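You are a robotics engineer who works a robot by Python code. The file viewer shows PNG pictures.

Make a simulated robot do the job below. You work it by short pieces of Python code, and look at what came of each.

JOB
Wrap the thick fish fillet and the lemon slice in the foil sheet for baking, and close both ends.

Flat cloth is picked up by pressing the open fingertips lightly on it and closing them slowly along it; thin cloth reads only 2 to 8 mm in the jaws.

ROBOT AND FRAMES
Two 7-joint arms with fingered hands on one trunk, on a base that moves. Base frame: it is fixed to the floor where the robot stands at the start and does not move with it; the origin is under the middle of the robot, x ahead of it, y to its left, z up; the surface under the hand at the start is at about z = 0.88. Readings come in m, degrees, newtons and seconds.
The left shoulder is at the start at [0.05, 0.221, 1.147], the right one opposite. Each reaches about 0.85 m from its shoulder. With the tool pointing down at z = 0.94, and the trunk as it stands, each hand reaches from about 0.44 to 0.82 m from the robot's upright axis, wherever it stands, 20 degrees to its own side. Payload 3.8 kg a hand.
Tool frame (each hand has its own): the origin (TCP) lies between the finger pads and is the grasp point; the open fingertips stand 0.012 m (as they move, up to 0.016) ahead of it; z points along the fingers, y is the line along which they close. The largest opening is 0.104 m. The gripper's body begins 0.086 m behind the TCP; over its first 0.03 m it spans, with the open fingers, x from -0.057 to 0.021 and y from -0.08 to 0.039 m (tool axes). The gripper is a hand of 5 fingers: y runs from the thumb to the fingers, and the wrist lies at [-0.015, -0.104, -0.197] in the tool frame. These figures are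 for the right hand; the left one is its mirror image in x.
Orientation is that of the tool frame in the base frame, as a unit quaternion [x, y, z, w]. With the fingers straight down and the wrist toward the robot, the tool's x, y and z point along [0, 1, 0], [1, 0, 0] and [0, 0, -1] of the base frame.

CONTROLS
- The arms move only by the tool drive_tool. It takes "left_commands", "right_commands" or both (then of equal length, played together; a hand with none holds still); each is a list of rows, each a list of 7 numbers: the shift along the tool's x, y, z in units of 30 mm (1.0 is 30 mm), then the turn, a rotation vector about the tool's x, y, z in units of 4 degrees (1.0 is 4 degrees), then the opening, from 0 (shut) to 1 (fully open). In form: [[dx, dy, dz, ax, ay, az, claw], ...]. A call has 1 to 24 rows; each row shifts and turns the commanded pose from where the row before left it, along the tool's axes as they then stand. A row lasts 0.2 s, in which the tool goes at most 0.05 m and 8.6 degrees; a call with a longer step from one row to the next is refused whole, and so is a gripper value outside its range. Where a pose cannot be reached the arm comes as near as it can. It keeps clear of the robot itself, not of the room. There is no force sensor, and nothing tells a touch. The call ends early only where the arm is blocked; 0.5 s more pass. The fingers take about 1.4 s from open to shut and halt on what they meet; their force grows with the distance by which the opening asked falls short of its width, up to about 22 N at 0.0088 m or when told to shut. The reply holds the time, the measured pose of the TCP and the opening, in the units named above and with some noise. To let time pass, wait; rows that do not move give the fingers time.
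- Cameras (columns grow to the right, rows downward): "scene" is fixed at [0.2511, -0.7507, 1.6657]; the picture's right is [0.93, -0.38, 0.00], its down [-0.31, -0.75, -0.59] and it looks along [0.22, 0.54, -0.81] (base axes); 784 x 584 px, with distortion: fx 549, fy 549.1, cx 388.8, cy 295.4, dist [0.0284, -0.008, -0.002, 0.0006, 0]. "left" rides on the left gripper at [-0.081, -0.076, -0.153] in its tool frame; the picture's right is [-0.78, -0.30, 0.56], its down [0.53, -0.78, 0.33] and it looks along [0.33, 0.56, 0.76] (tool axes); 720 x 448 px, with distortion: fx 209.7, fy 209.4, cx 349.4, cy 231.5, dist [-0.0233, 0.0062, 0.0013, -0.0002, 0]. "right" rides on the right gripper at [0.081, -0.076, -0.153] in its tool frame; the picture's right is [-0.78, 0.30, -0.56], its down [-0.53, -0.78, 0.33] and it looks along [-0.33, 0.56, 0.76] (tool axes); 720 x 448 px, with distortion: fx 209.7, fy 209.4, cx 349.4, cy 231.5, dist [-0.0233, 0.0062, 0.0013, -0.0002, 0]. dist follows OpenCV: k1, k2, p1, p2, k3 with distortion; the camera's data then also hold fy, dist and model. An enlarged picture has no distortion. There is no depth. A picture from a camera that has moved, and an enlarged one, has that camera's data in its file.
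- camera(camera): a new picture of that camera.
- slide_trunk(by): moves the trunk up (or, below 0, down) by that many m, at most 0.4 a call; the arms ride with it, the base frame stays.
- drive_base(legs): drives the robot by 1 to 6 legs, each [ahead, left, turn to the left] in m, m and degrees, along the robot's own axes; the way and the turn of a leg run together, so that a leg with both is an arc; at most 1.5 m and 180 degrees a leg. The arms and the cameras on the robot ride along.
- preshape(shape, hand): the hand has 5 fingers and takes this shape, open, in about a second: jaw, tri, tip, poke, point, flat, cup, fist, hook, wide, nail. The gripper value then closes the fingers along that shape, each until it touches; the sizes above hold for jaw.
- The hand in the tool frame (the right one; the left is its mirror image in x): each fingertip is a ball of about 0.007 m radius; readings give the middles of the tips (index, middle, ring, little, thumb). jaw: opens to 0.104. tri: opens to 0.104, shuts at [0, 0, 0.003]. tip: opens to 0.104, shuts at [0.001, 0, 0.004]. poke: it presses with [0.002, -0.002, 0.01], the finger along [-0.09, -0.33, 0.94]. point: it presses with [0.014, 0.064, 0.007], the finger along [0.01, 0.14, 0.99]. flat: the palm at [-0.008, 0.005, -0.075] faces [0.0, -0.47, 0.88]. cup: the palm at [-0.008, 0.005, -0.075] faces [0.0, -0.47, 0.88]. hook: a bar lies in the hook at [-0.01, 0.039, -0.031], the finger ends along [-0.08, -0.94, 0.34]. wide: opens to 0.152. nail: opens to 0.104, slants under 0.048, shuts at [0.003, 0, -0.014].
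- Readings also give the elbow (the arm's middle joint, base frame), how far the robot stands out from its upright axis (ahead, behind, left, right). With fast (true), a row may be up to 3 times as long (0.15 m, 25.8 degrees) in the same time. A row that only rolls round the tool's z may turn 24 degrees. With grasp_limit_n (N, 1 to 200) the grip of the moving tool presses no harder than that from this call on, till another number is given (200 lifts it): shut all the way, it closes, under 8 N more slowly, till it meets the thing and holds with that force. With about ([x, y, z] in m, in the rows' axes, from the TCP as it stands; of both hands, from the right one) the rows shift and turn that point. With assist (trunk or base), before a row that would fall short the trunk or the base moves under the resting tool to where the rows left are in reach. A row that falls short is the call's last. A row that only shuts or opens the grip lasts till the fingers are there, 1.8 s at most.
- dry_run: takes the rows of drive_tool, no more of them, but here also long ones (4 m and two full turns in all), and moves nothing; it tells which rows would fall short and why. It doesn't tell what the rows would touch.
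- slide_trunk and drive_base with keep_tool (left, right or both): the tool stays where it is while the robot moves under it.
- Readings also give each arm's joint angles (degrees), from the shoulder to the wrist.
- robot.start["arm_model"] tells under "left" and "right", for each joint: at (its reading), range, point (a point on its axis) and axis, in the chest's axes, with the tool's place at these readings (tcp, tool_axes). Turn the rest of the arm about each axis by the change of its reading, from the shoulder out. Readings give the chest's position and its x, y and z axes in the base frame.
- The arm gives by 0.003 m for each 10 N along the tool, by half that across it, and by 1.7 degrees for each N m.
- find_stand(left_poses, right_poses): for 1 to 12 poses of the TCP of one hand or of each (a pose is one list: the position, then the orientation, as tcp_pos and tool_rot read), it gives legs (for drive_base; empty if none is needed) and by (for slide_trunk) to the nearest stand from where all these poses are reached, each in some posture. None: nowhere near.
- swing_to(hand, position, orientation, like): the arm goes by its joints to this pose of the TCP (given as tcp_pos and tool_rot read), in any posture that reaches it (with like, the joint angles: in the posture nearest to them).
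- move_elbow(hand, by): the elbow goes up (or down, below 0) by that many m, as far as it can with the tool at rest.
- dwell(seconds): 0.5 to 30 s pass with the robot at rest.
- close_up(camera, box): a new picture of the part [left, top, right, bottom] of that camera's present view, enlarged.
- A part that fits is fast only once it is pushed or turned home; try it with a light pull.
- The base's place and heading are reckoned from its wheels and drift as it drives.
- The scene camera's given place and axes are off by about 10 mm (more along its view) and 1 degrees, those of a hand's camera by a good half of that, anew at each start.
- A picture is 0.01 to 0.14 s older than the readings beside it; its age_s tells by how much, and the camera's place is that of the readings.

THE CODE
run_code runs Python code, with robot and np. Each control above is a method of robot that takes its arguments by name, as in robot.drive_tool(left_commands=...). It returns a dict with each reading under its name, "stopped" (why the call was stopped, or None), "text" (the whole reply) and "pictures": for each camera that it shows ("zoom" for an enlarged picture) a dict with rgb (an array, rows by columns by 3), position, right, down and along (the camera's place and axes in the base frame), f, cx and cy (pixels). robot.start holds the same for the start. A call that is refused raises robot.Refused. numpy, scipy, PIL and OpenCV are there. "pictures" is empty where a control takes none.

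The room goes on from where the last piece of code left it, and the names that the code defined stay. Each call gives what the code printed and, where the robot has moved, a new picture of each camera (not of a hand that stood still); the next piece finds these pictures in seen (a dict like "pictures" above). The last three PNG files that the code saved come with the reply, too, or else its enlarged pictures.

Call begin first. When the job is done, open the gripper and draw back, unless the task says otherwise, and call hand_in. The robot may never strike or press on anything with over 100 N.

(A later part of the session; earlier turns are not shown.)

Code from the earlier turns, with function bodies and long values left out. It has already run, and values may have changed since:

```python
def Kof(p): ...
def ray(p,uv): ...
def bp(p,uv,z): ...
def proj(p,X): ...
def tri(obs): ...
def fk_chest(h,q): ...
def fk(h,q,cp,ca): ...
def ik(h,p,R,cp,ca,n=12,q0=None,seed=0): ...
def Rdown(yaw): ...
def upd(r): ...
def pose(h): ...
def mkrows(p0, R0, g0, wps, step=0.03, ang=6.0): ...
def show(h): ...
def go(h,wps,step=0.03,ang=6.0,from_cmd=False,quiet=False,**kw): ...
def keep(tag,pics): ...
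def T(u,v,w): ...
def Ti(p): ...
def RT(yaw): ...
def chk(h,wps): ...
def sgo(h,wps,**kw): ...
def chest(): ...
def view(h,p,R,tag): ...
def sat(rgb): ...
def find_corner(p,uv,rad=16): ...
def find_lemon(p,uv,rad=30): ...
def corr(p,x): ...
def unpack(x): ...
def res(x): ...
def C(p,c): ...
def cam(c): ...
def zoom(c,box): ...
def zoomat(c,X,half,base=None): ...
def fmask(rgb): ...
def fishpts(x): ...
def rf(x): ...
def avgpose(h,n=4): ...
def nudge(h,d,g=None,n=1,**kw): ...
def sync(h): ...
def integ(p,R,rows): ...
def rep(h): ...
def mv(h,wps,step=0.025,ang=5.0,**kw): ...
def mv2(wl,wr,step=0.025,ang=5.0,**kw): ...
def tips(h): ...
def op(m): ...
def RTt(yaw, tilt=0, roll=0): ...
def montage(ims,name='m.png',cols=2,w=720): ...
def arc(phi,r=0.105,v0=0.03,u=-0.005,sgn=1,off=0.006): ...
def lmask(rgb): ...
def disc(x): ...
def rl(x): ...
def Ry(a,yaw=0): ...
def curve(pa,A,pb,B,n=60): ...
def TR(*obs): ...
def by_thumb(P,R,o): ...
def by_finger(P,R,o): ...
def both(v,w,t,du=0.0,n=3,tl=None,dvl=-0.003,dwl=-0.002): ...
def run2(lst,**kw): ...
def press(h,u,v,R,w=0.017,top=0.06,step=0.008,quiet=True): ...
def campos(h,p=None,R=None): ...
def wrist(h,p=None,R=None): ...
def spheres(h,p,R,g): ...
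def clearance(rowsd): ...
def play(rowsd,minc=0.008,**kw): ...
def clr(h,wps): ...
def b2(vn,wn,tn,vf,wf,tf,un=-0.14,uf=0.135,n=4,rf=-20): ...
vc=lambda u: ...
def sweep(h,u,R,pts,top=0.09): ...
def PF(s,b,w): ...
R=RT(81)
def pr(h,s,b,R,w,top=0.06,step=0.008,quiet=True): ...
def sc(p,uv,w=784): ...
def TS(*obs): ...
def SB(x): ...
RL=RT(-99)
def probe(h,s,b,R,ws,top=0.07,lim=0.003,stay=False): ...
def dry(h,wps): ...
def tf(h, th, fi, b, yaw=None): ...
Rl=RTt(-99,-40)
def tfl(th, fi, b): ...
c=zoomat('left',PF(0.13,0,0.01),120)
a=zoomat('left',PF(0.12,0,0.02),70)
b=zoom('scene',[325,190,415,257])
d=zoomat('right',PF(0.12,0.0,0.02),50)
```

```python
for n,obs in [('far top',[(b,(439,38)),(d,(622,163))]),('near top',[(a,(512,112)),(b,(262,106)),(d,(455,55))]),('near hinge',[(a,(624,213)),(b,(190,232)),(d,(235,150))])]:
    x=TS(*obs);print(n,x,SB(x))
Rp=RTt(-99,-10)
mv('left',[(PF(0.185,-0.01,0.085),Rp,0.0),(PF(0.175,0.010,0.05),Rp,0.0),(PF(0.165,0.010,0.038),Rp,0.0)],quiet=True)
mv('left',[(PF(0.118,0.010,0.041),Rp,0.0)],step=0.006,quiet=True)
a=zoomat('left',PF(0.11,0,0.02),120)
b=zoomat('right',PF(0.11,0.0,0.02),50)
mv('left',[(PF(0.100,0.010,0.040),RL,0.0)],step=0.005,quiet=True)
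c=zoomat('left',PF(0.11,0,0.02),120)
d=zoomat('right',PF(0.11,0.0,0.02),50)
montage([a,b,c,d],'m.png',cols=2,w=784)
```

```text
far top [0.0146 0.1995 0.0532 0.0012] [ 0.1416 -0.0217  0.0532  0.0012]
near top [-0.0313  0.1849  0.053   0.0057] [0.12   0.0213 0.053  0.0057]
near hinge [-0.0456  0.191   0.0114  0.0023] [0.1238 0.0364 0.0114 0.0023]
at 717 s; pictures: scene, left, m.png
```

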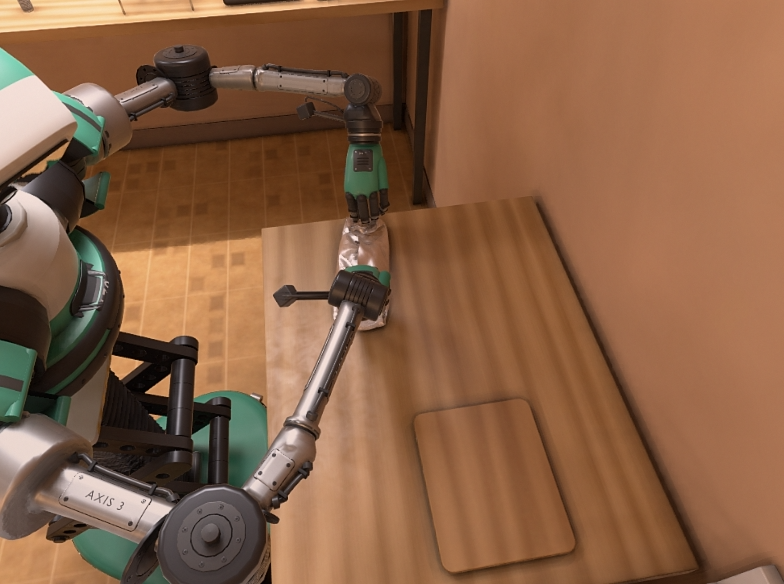

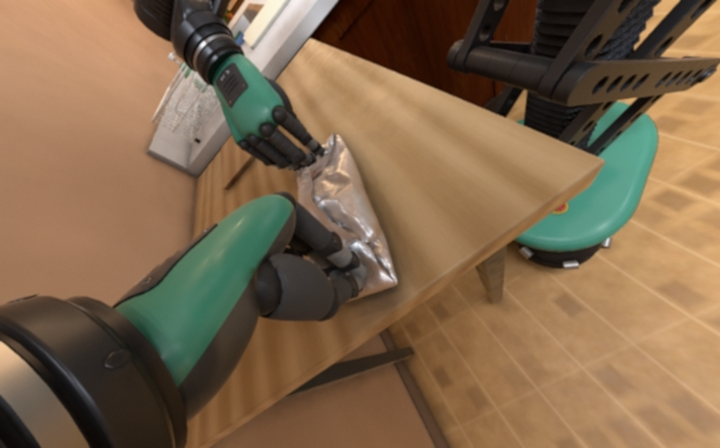

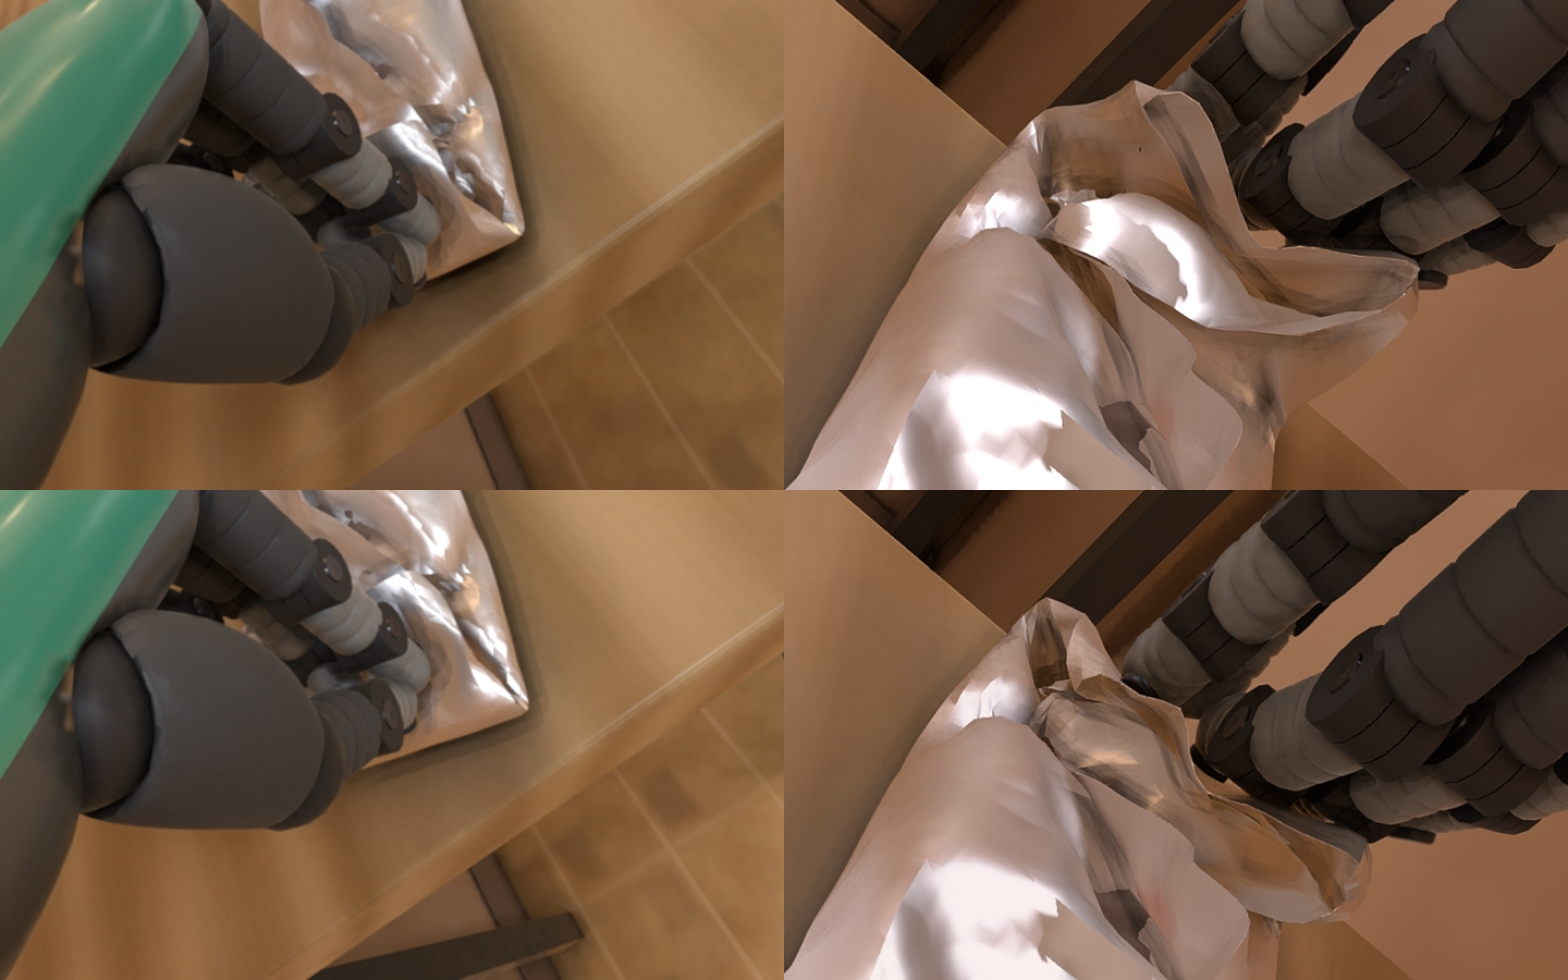

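```python
mv('left',[(PF(0.102,0.010,0.024),RL,0.0),(None,None,None,1)],step=0.004)
a=zoomat('right',PF(0.11,0.0,0.02),50)
mv('left',[(PF(0.102,0.010,0.06),RL,0.0)],step=0.01,quiet=True)
print(pr('left',0.109,-0.008,RL,0.0215,top=0.06))
print(pr('left',0.109,0.028,RL,0.0215,top=0.06))
mv('left',[(T(0.07,0.22,0.085),RT(-85),0.0)],quiet=True)
b=zoomat('left',PF(0.10,0,0.02),70)
c=zoom('scene',[325,200,415,267])
d=zoomat('right',PF(0.10,0.0,0.02),50)
montage([a,b,c,d],'m.png',cols=2,w=784)
```

```text
left tcp [-0.0231  0.1675  0.0201] err mm [-0.2  2.2 -3.9] deg 0.2 open 0.0003 q [78, 57, -69, 85, 114, -82, -75] t 720.5
[-0.0034  0.1714  0.0176]
[-0.0395  0.1765  0.0168]
at 731 s; pictures: scene, left, m.png
```

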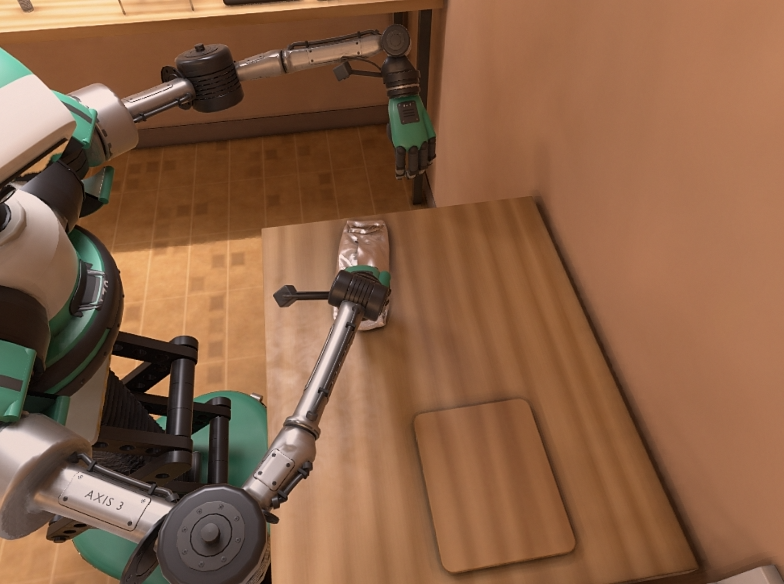

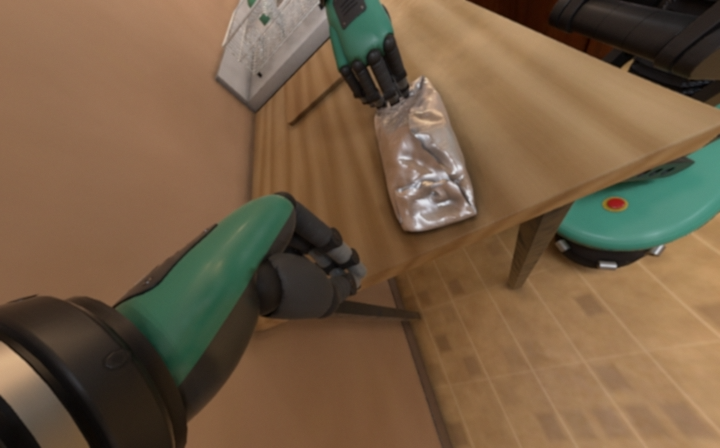

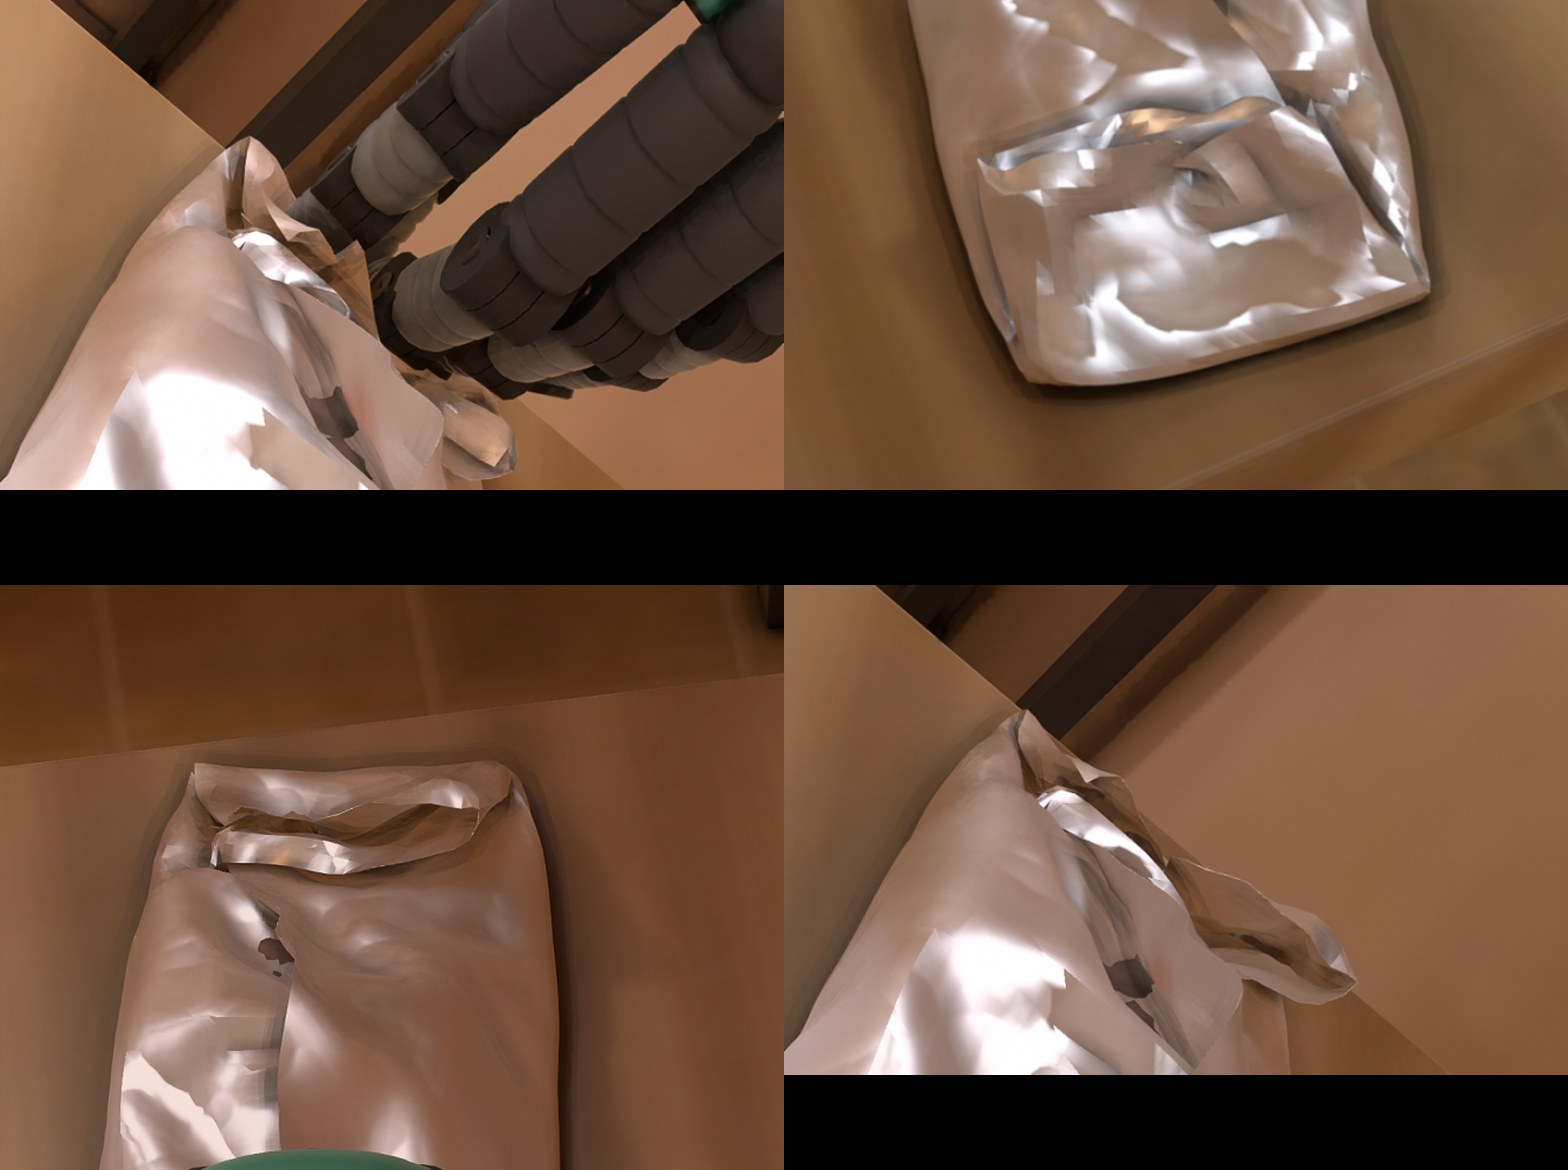

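```python
for n,obs in [('lip far',[(b,(195,158)),(c,(478,230))]),('lip near',[(b,(490,108)),(c,(240,225))]),('patch',[(c,(275,365)),(d,(345,392))])]:
    x=TS(*obs);print(n,x,SB(x))
mv('left',[(PF(0.09,0.0,0.075),RL,0.0)],quiet=True)
probe('left',0.087,0.002,RL,[0.058,0.045,0.039,0.034,0.030],top=0.07,lim=0.002,stay=True)
a=zoomat('right',PF(0.08,0.0,0.02),55)
mv('left',[(PF(0.087,0.002,0.07),RL,0.0)],step=0.01,quiet=True)
mv('left',[(T(0.07,0.20,0.085),RT(-85),0.0)],quiet=True)
b=zoomat('left',PF(0.08,0,0.02),70)
c=zoom('scene',[325,205,415,272])
d=zoomat('right',PF(0.08,0.0,0.02),55)
montage([a,b,c,d],'m.png',cols=2,w=784)
```

```text
lip far [0.0114 0.1307 0.0376 0.0003] [ 0.0732 -0.0293  0.0376  0.0003]
lip near [-0.0394  0.1495  0.0286  0.0013] [0.0838 0.0238 0.0286 0.0013]
patch [-0.0349  0.0974  0.0362  0.0028] [0.0331 0.0112 0.0362 0.0028]
left 0.087 0.002 e0 [-0.6  1.8 -6. ] [(0.045, [-0.2, 1.0, 1.4], 0.0362), (0.039, [-2.3, 0.1, 1.1], 0.03), (0.034, [0.3, 1.1, -0.3], 0.0236), (0.03, [-0.2, 0.1, -0.0], 0.0199)]
at 742 s; pictures: scene, left, m.png
```

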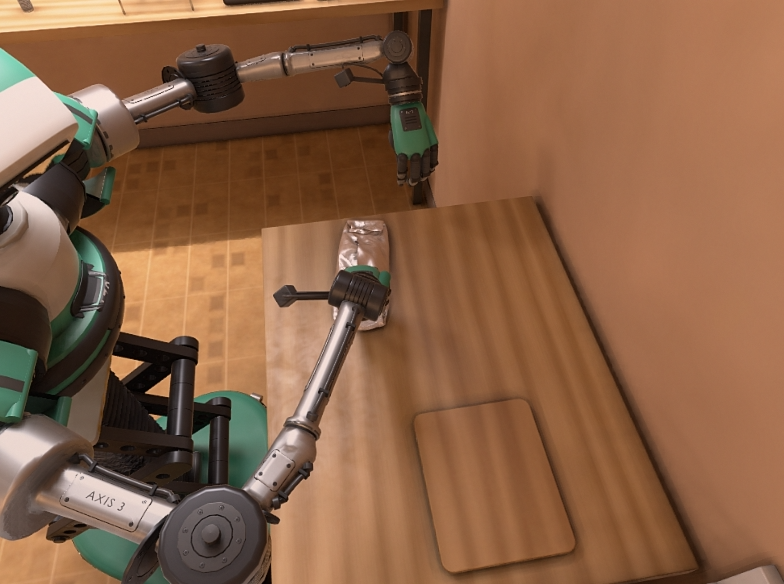

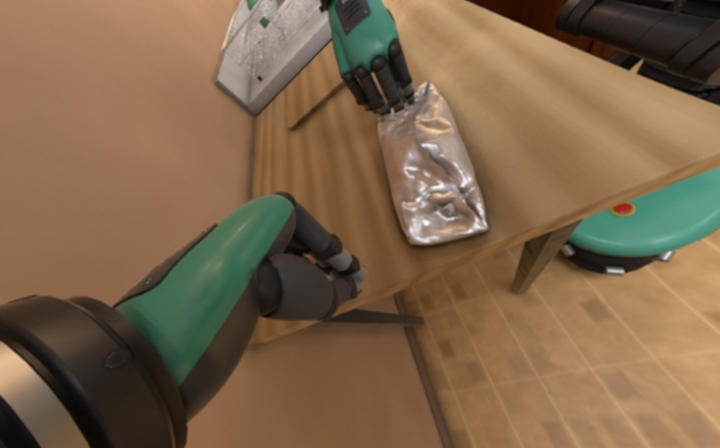

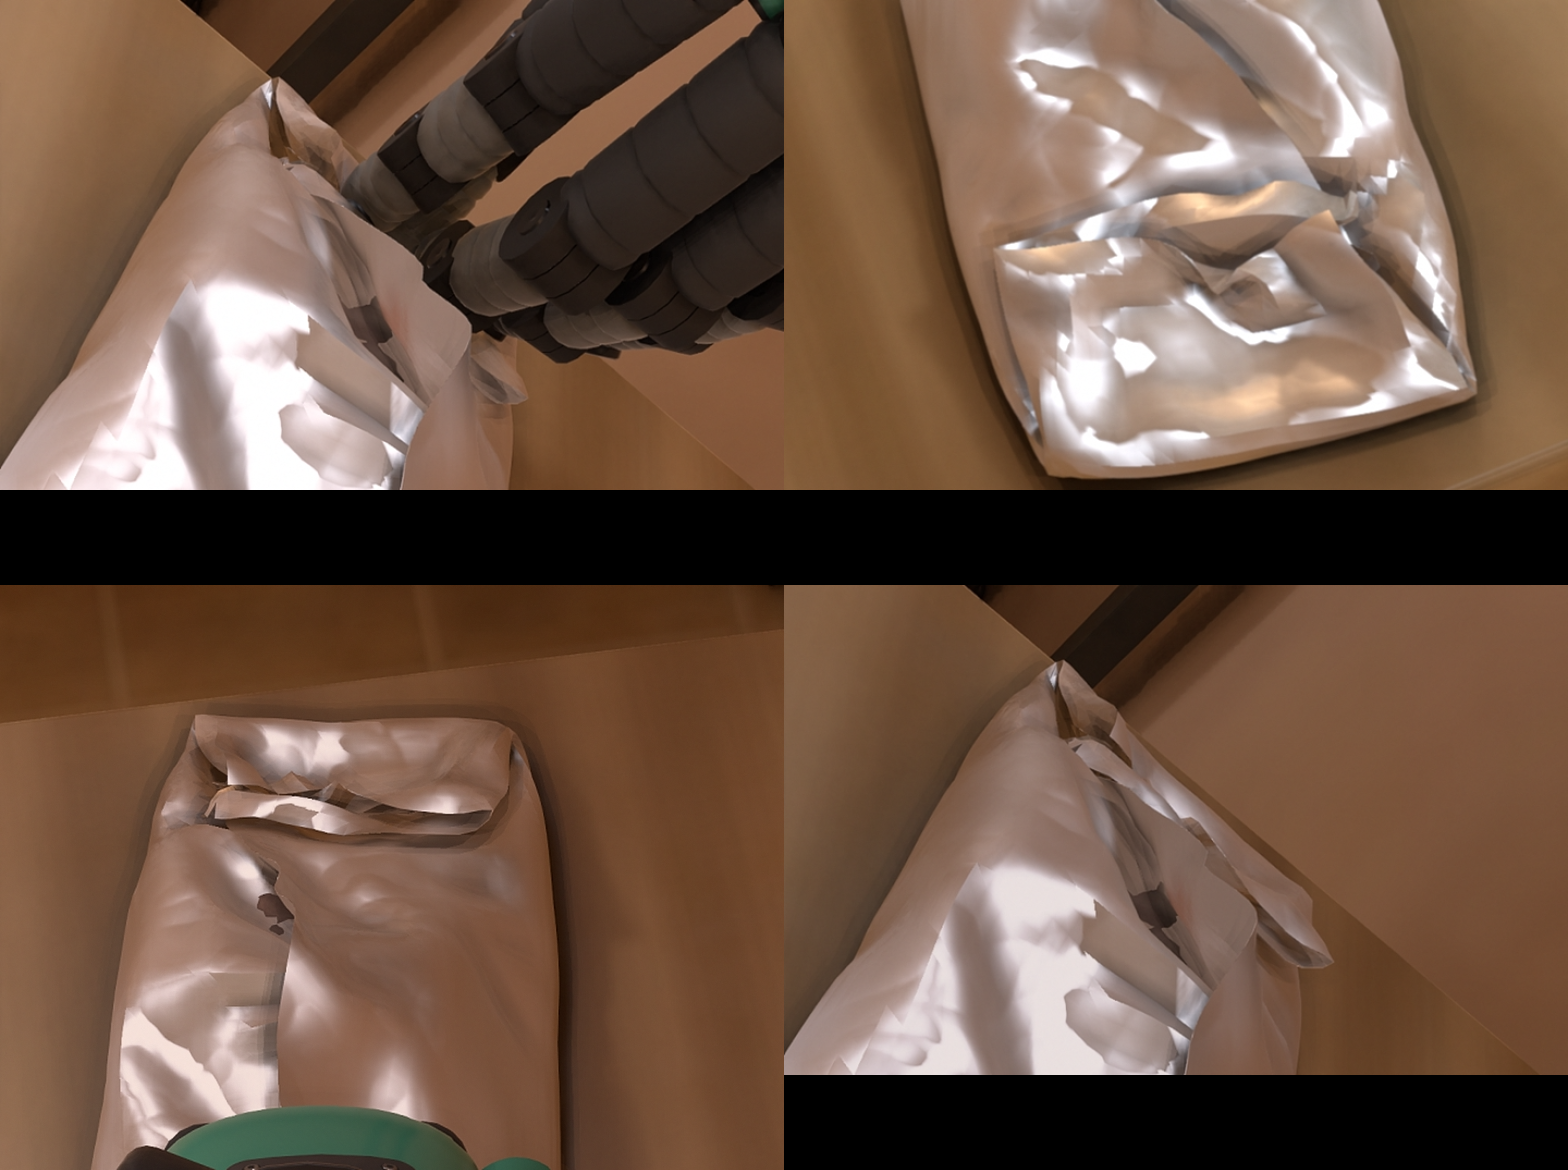

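```python
mv('right',[(PF(-0.110,0.008,0.07),R,0.0)],step=0.012,quiet=True)
mv('right',[(T(0.07,-0.15,0.08),RT(75),None)],quiet=True)
mv('left',[(PF(0.104,0.008,0.065),RL,0.0)],quiet=True)
mv('left',[(PF(0.104,0.008,0.0185),RL,0.0),(None,None,None,1)],step=0.006)
a=zoomat('left',PF(0.09,0,0.02),130)
mv('left',[(PF(0.080,0.008,0.0185),RL,0.0),(None,None,None,1)],step=0.004)
b=zoomat('left',PF(0.066,0,0.02),130)
c=zoom('scene',[270,195,470,360])
d=zoomat('right',PF(-0.03,0.0,0.02),120)
montage([a,b,c,d],'m.png',cols=2,w=784)
```

```text
left tcp [-0.0207  0.1685  0.0142] err mm [-0.   1.5 -4.3] deg 0.2 open 0.0003 q [77, 56, -69, 84, 114, -82, -76] t 751.5
left tcp [-0.0258  0.1448  0.014 ] err mm [-1.5  1.5 -4.5] deg 0.2 open 0.0003 q [77, 55, -69, 86, 113, -80, -73] t 753.0
at 754 s; pictures: scene, right, left, m.png
```

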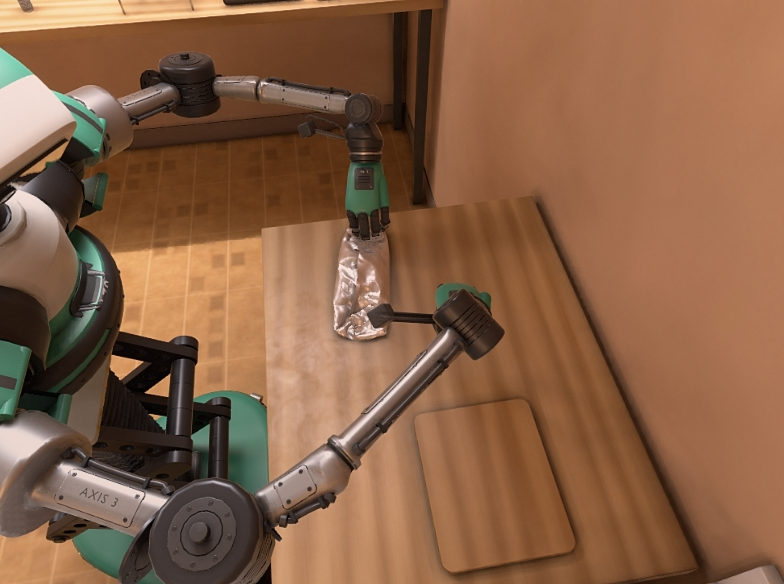

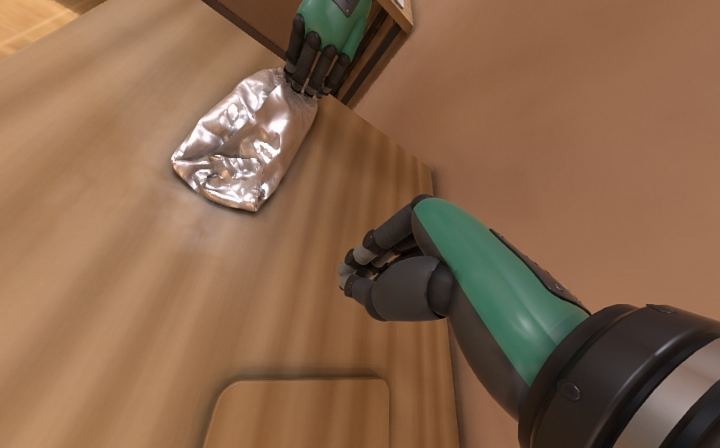

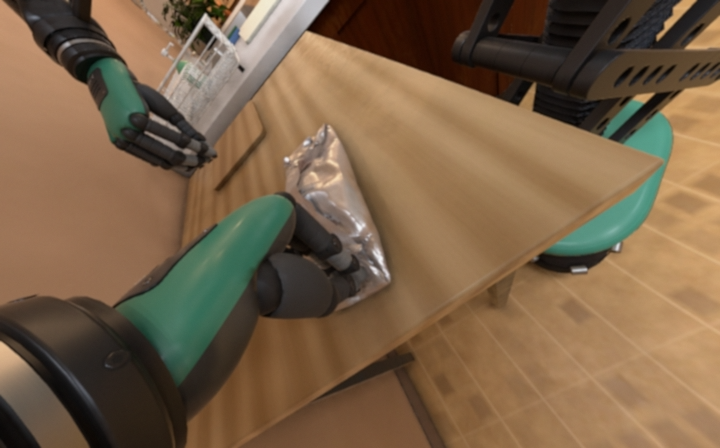

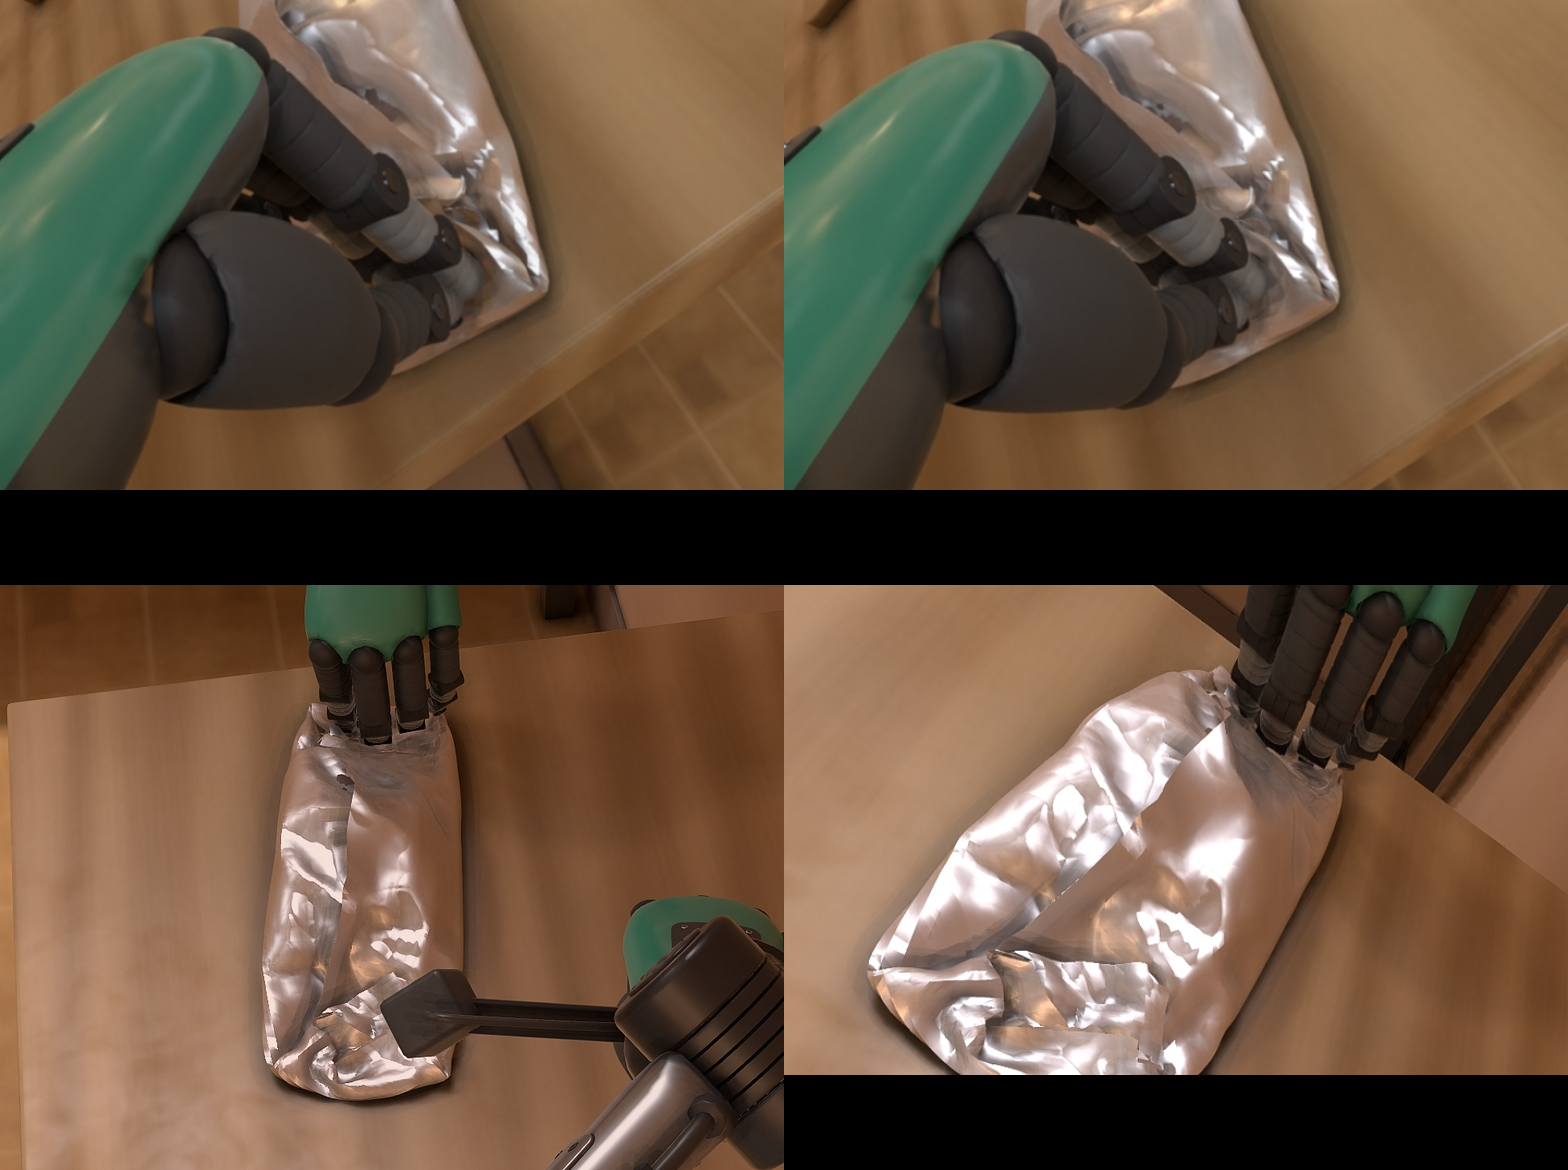

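```python
mv('left',[(PF(0.034,0.008,0.018),RL,0.0),(None,None,None,1)],step=0.004)
mv('left',[(PF(0.034,0.008,0.08),RL,0.0)],step=0.01,quiet=True)
PC=[-0.0395,-0.003]
mv('left',[(T(-0.04,0.17,0.09),RT(-90),0.0),(T(-0.09,0.17,0.07),RTt(-70,-15),0.0)],quiet=True)
a=zoomat('left',PF(0.0,0,0.02),100)
mv('right',[(T(0.0,-0.20,0.09),RT(75),0.0),(T(-0.10,-0.18,0.07),RTt(60,-15),0.0)],quiet=True)
b=zoomat('right',PF(0.0,0,0.02),110)
c=zoom('scene',[275,225,465,385])
montage([a,b,c],'m.png',cols=2,w=784)
```

```text
left tcp [-0.0324  0.0999  0.014 ] err mm [-0.8  2.1 -4. ] deg 0.2 open 0.0003 q [78, 52, -71, 90, 111, -76, -67] t 758.3
at 765 s; pictures: scene, right, left, m.png
```

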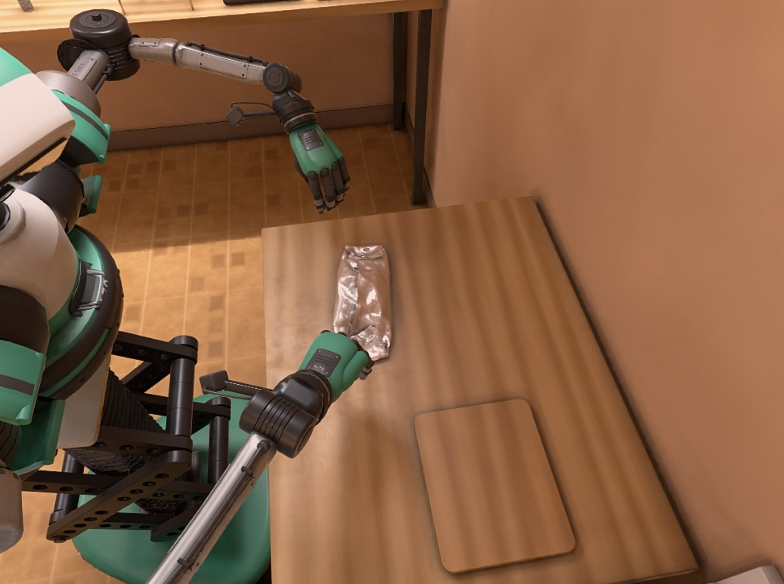

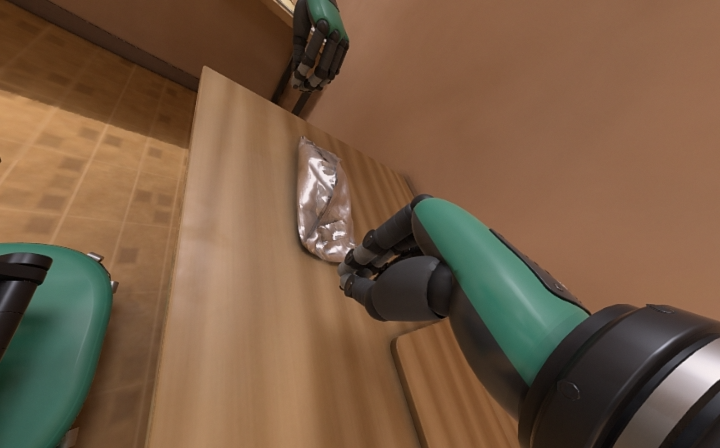

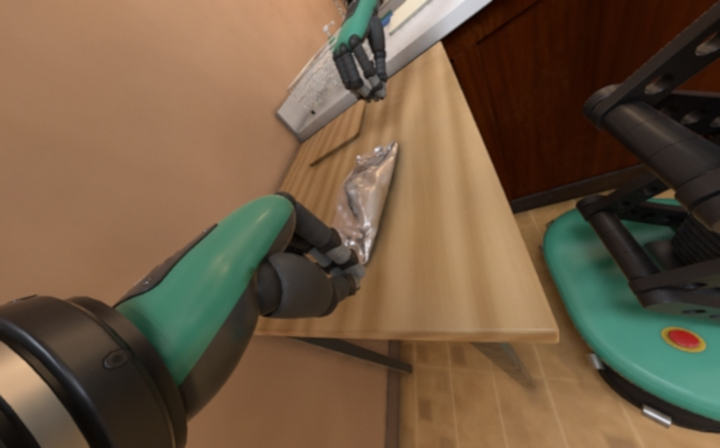

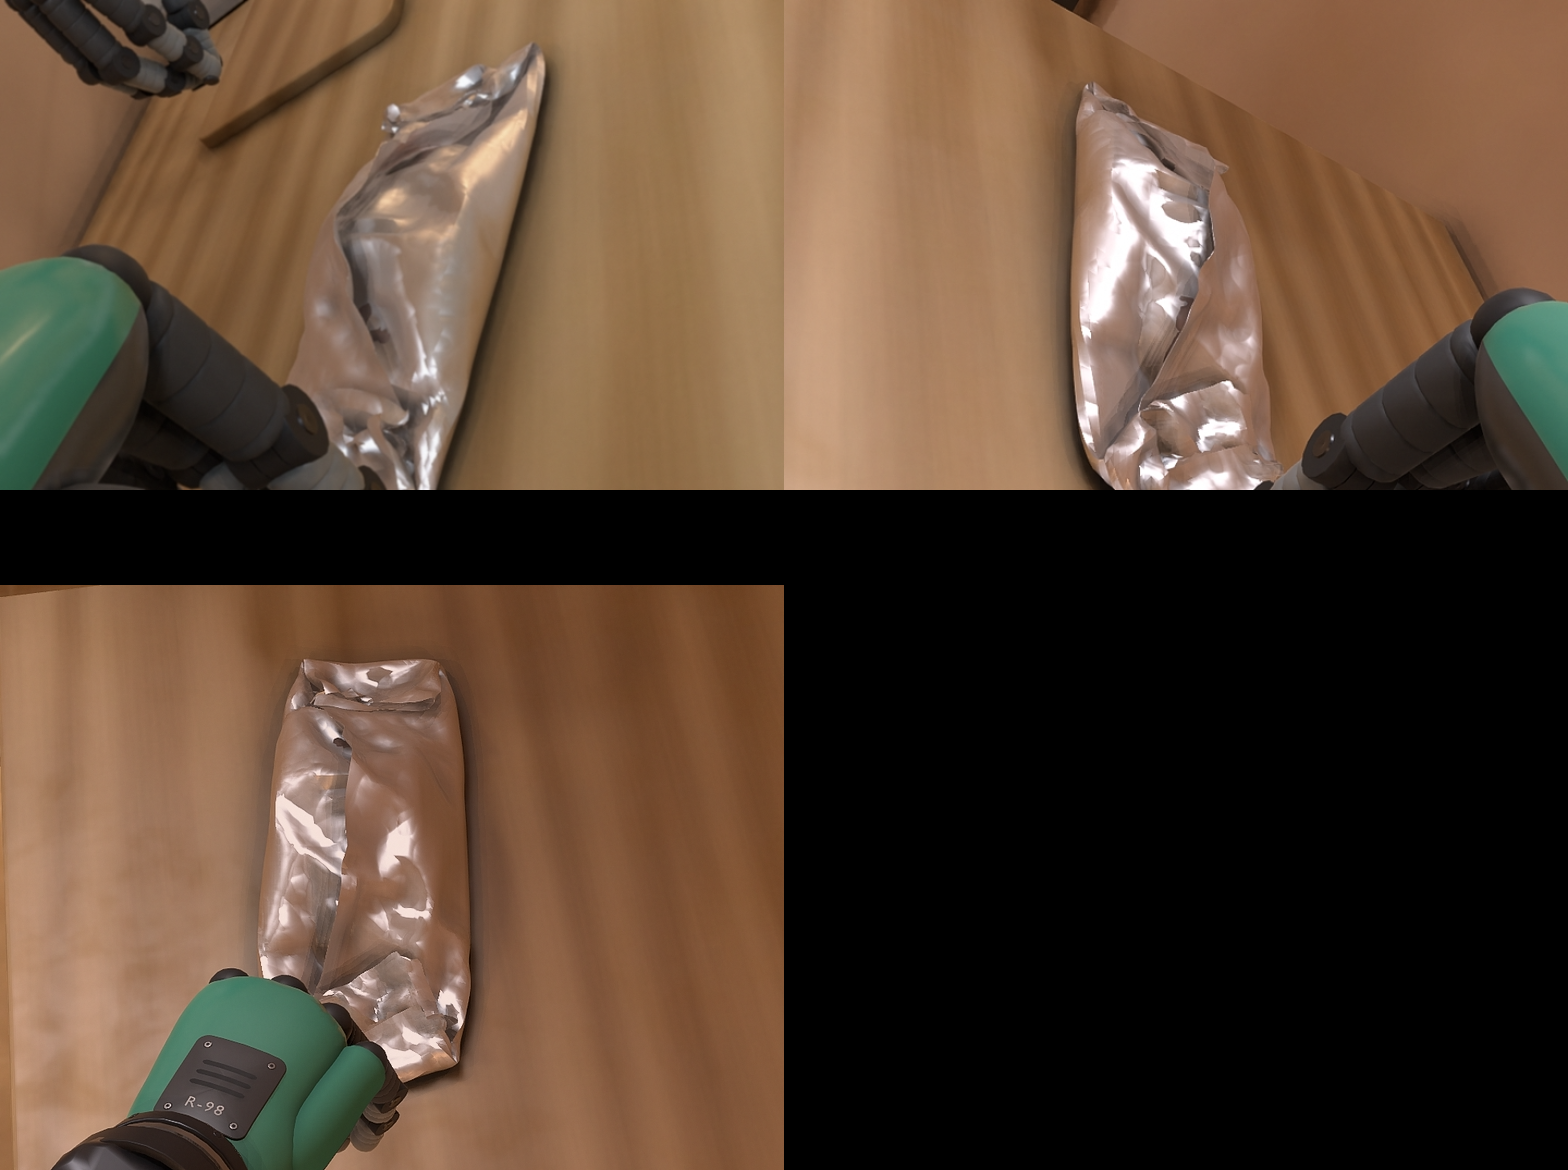

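```python
a=zoomat('left',PF(0.0,0.005,0.04),60)
b=zoomat('right',PF(0.0,0.005,0.04),60)
W=[(T(-0.14,-0.16,0.07),RTt(45,-25),0.0),(T(-0.13,-0.09,0.05),RTt(35,-35),0.0)]
print(dry('right',W))
montage([a,b],'m.png',cols=2,w=784)
```

```text
(4, 'right hand would fall short: row 2, 3, 4 (row 2: joint 4 at its end (1 is at the shoulder); short by 0.012 m and 5.0 degrees; the last pose is in reach with the trunk moved by 0.05 m; with assist the robot looks for a place from which the rows are in reach)\nright fingertips at the last pose, as now ')
at 768 s; pictures: scene, m.png
```

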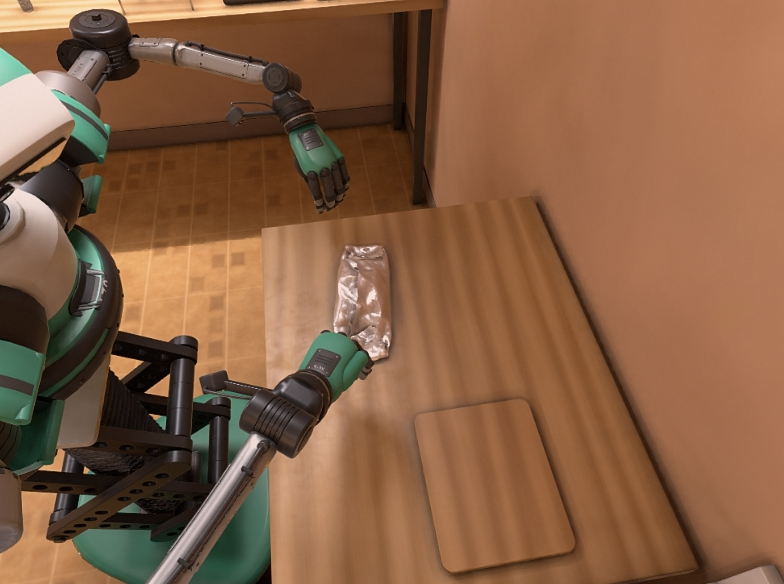

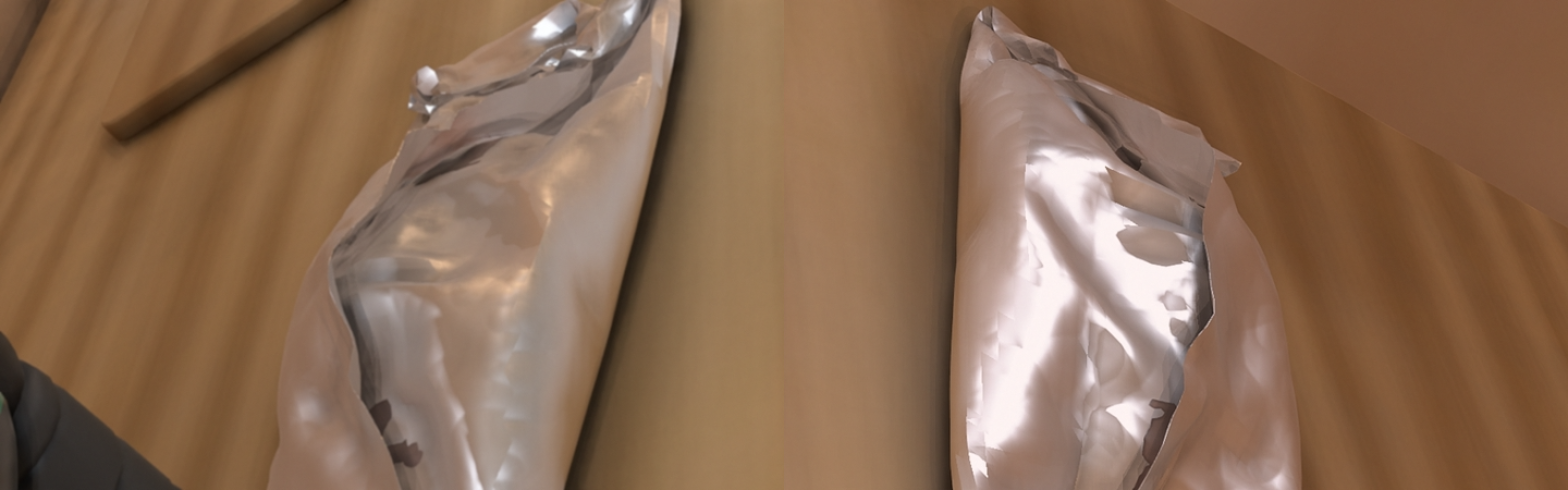

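```python
mv('right',[(T(-0.10,-0.22,0.07),RTt(65,-15),0.0)],quiet=True)
c=zoom('scene',[305,250,425,340])
b=zoomat('right',PF(0.0,0.005,0.04),55)
a=zoomat('left',PF(0.0,0.005,0.04),75)
montage([c,b,a],'m.png',cols=2,w=784)
```

```text
at 771 s; pictures: scene, right, m.png
```

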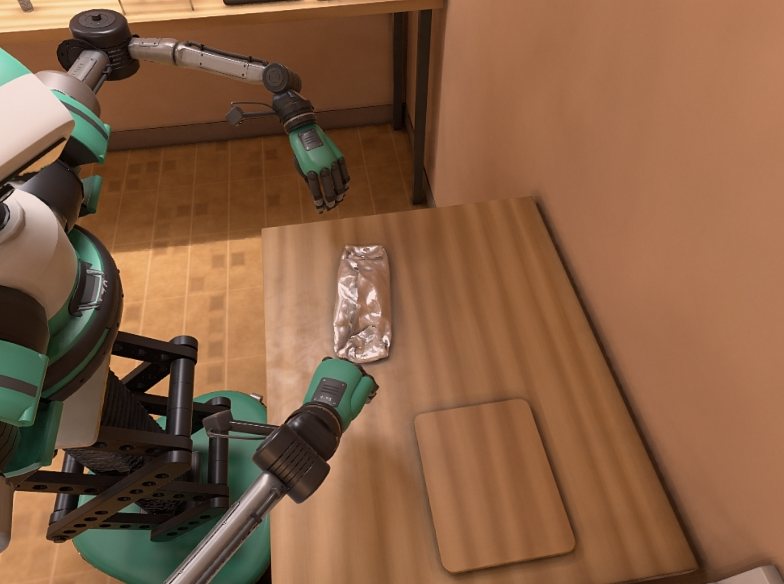

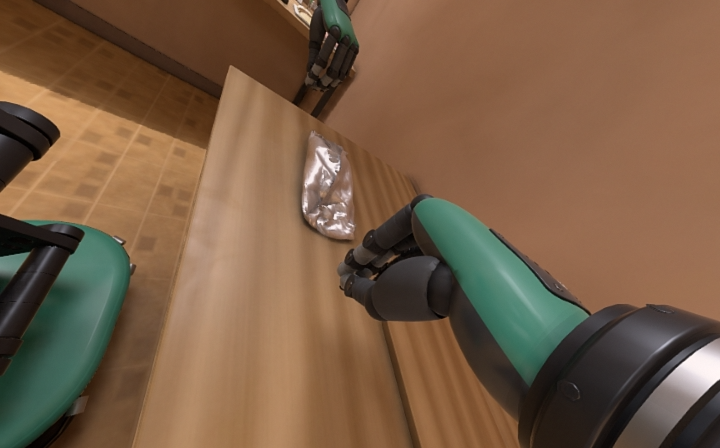

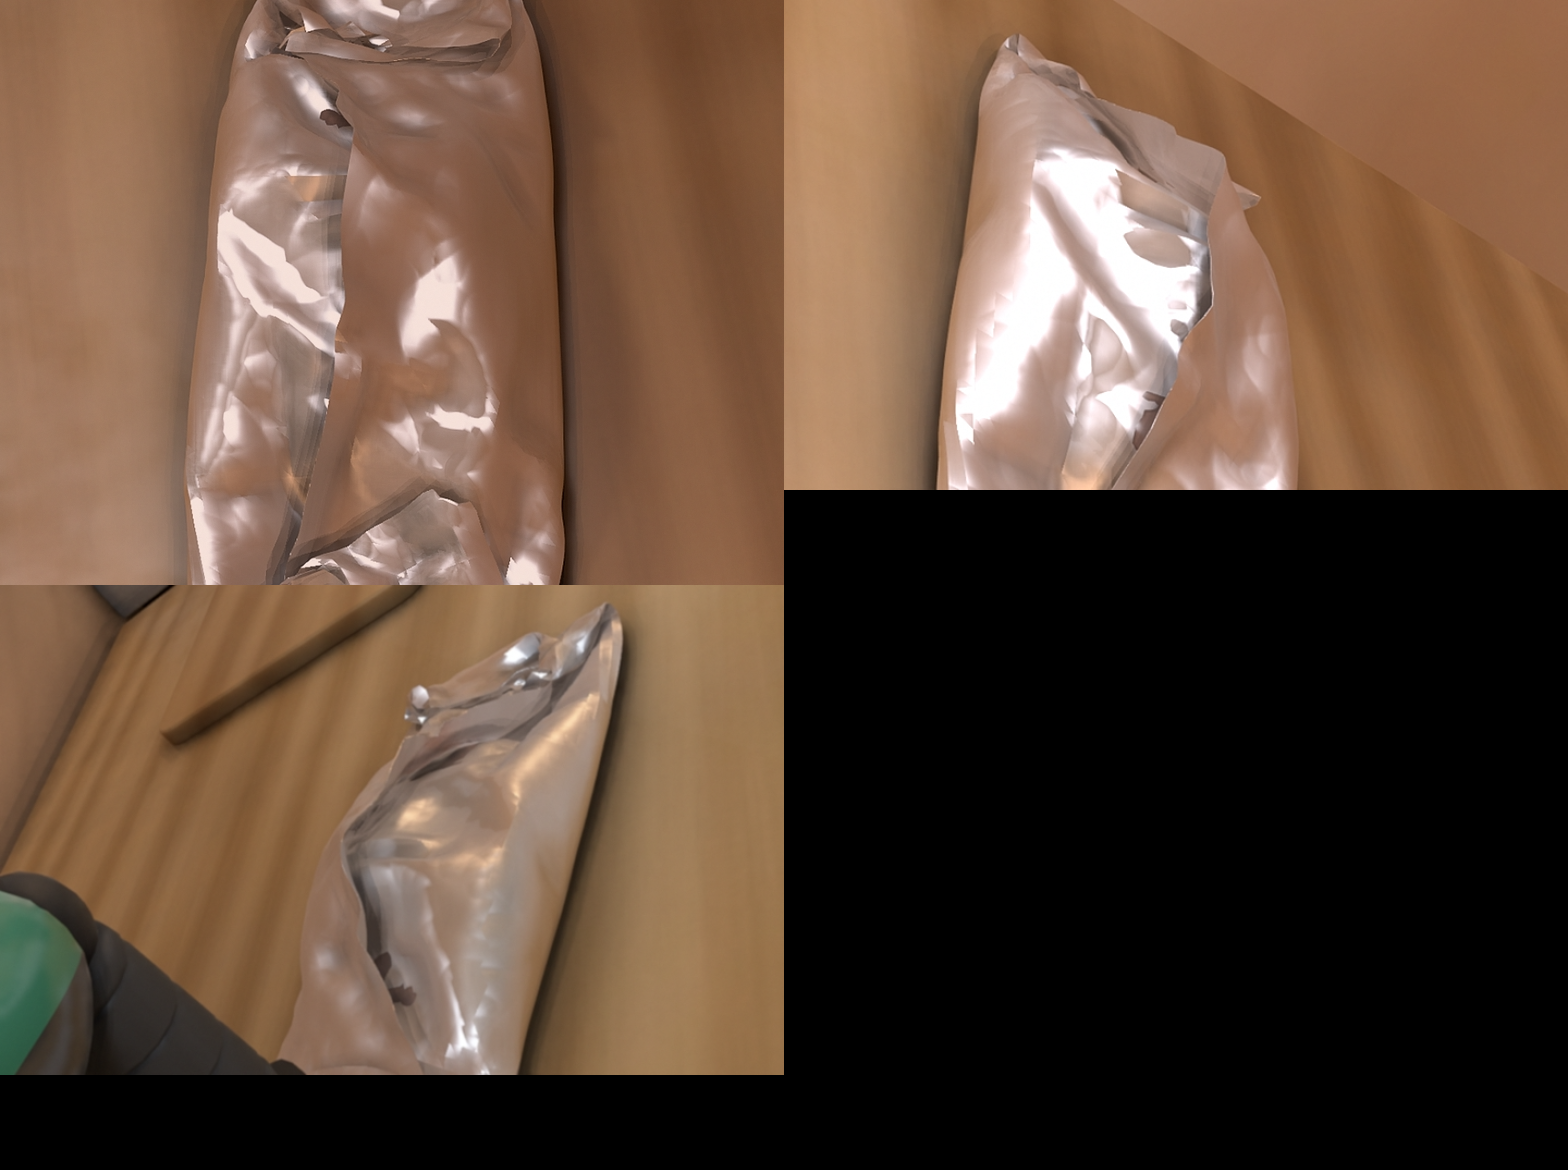

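```python
A=[sc(c,p) for p in [(310,68),(336,88),(353,127),(348,165),(343,210),(341,260),(344,305),(334,350),(328,410),(316,465),(303,520)]]
B=[sc(b,(x-784,y)) for x,y in [(1085,92),(1130,108),(1175,127),(1180,136),(1226,157),(1222,180),(1210,215),(1207,250),(1213,300),(1185,340),(1172,385),(1150,430),(1120,485)]]
for x in curve(c,A,b,B): print(SB(x))
print('patch L',SB(TS((c,(330,118)),(a,(402,410)))))
print('ridge',SB(TS((c,(290,177)),(b,(332,172)))))
print('patch R',SB(TS((b,(368,400)),(a,(445,178)))))
```

```text
[0.0607 0.0194 0.0337 0.    ]
[0.045  0.0112 0.0439 0.    ]
[0.0224 0.0055 0.0549 0.    ]
[0.0065 0.0062 0.0588 0.    ]
[-0.0052  0.0073  0.0547  0.    ]
[-0.0199  0.0075  0.0525  0.    ]
[-0.0336  0.0064  0.0516  0.    ]
[-0.0425  0.0091  0.0444  0.    ]
[-0.0568  0.0105  0.038   0.    ]
[-0.0695  0.0135  0.0317  0.    ]
[-0.0844  0.0175  0.0321  0.002 ]
patch L [0.0511 0.0132 0.0247 0.0011]
ridge [0.0174 0.0226 0.0396 0.0004]
patch R [-0.0417  0.0045  0.0284  0.0013]
at 771 s; pictures: none, as the robot has not moved
```

```python
mv('left',[(T(-0.04,0.15,0.10),RL,0.0),(PF(0.040,0.002,0.09),RL,0.0)],quiet=True)
probe('left',0.040,0.002,RL,[0.070,0.056,0.050,0.046,0.043],top=0.085,lim=0.002,stay=True)
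a=zoomat('right',PF(0.02,0.005,0.04),55)
mv('left',[(PF(0.040,0.002,0.085),RL,0.0)],step=0.01,quiet=True)
mv('left',[(T(-0.04,0.17,0.10),RT(-90),0.0),(T(-0.09,0.17,0.07),RTt(-70,-15),0.0)],quiet=True)
c=zoom('scene',[305,250,425,340])
b=zoomat('right',PF(0.0,0.005,0.04),55)
d=zoomat('left',PF(0.0,0.005,0.04),75)
montage([a,c,b,d],'m.png',cols=2,w=784)
```

```text
left 0.04 0.002 e0 [-0.3  1.  -5.1] [(0.056, [-0.5, 2.1, -0.6], 0.0454), (0.05, [0.7, 0.6, 0.6], 0.0406), (0.046, [-0.1, 0.7, 0.4], 0.0365), (0.043, [0.2, 1.4, 0.5], 0.0336)]
at 786 s; pictures: scene, m.png
```

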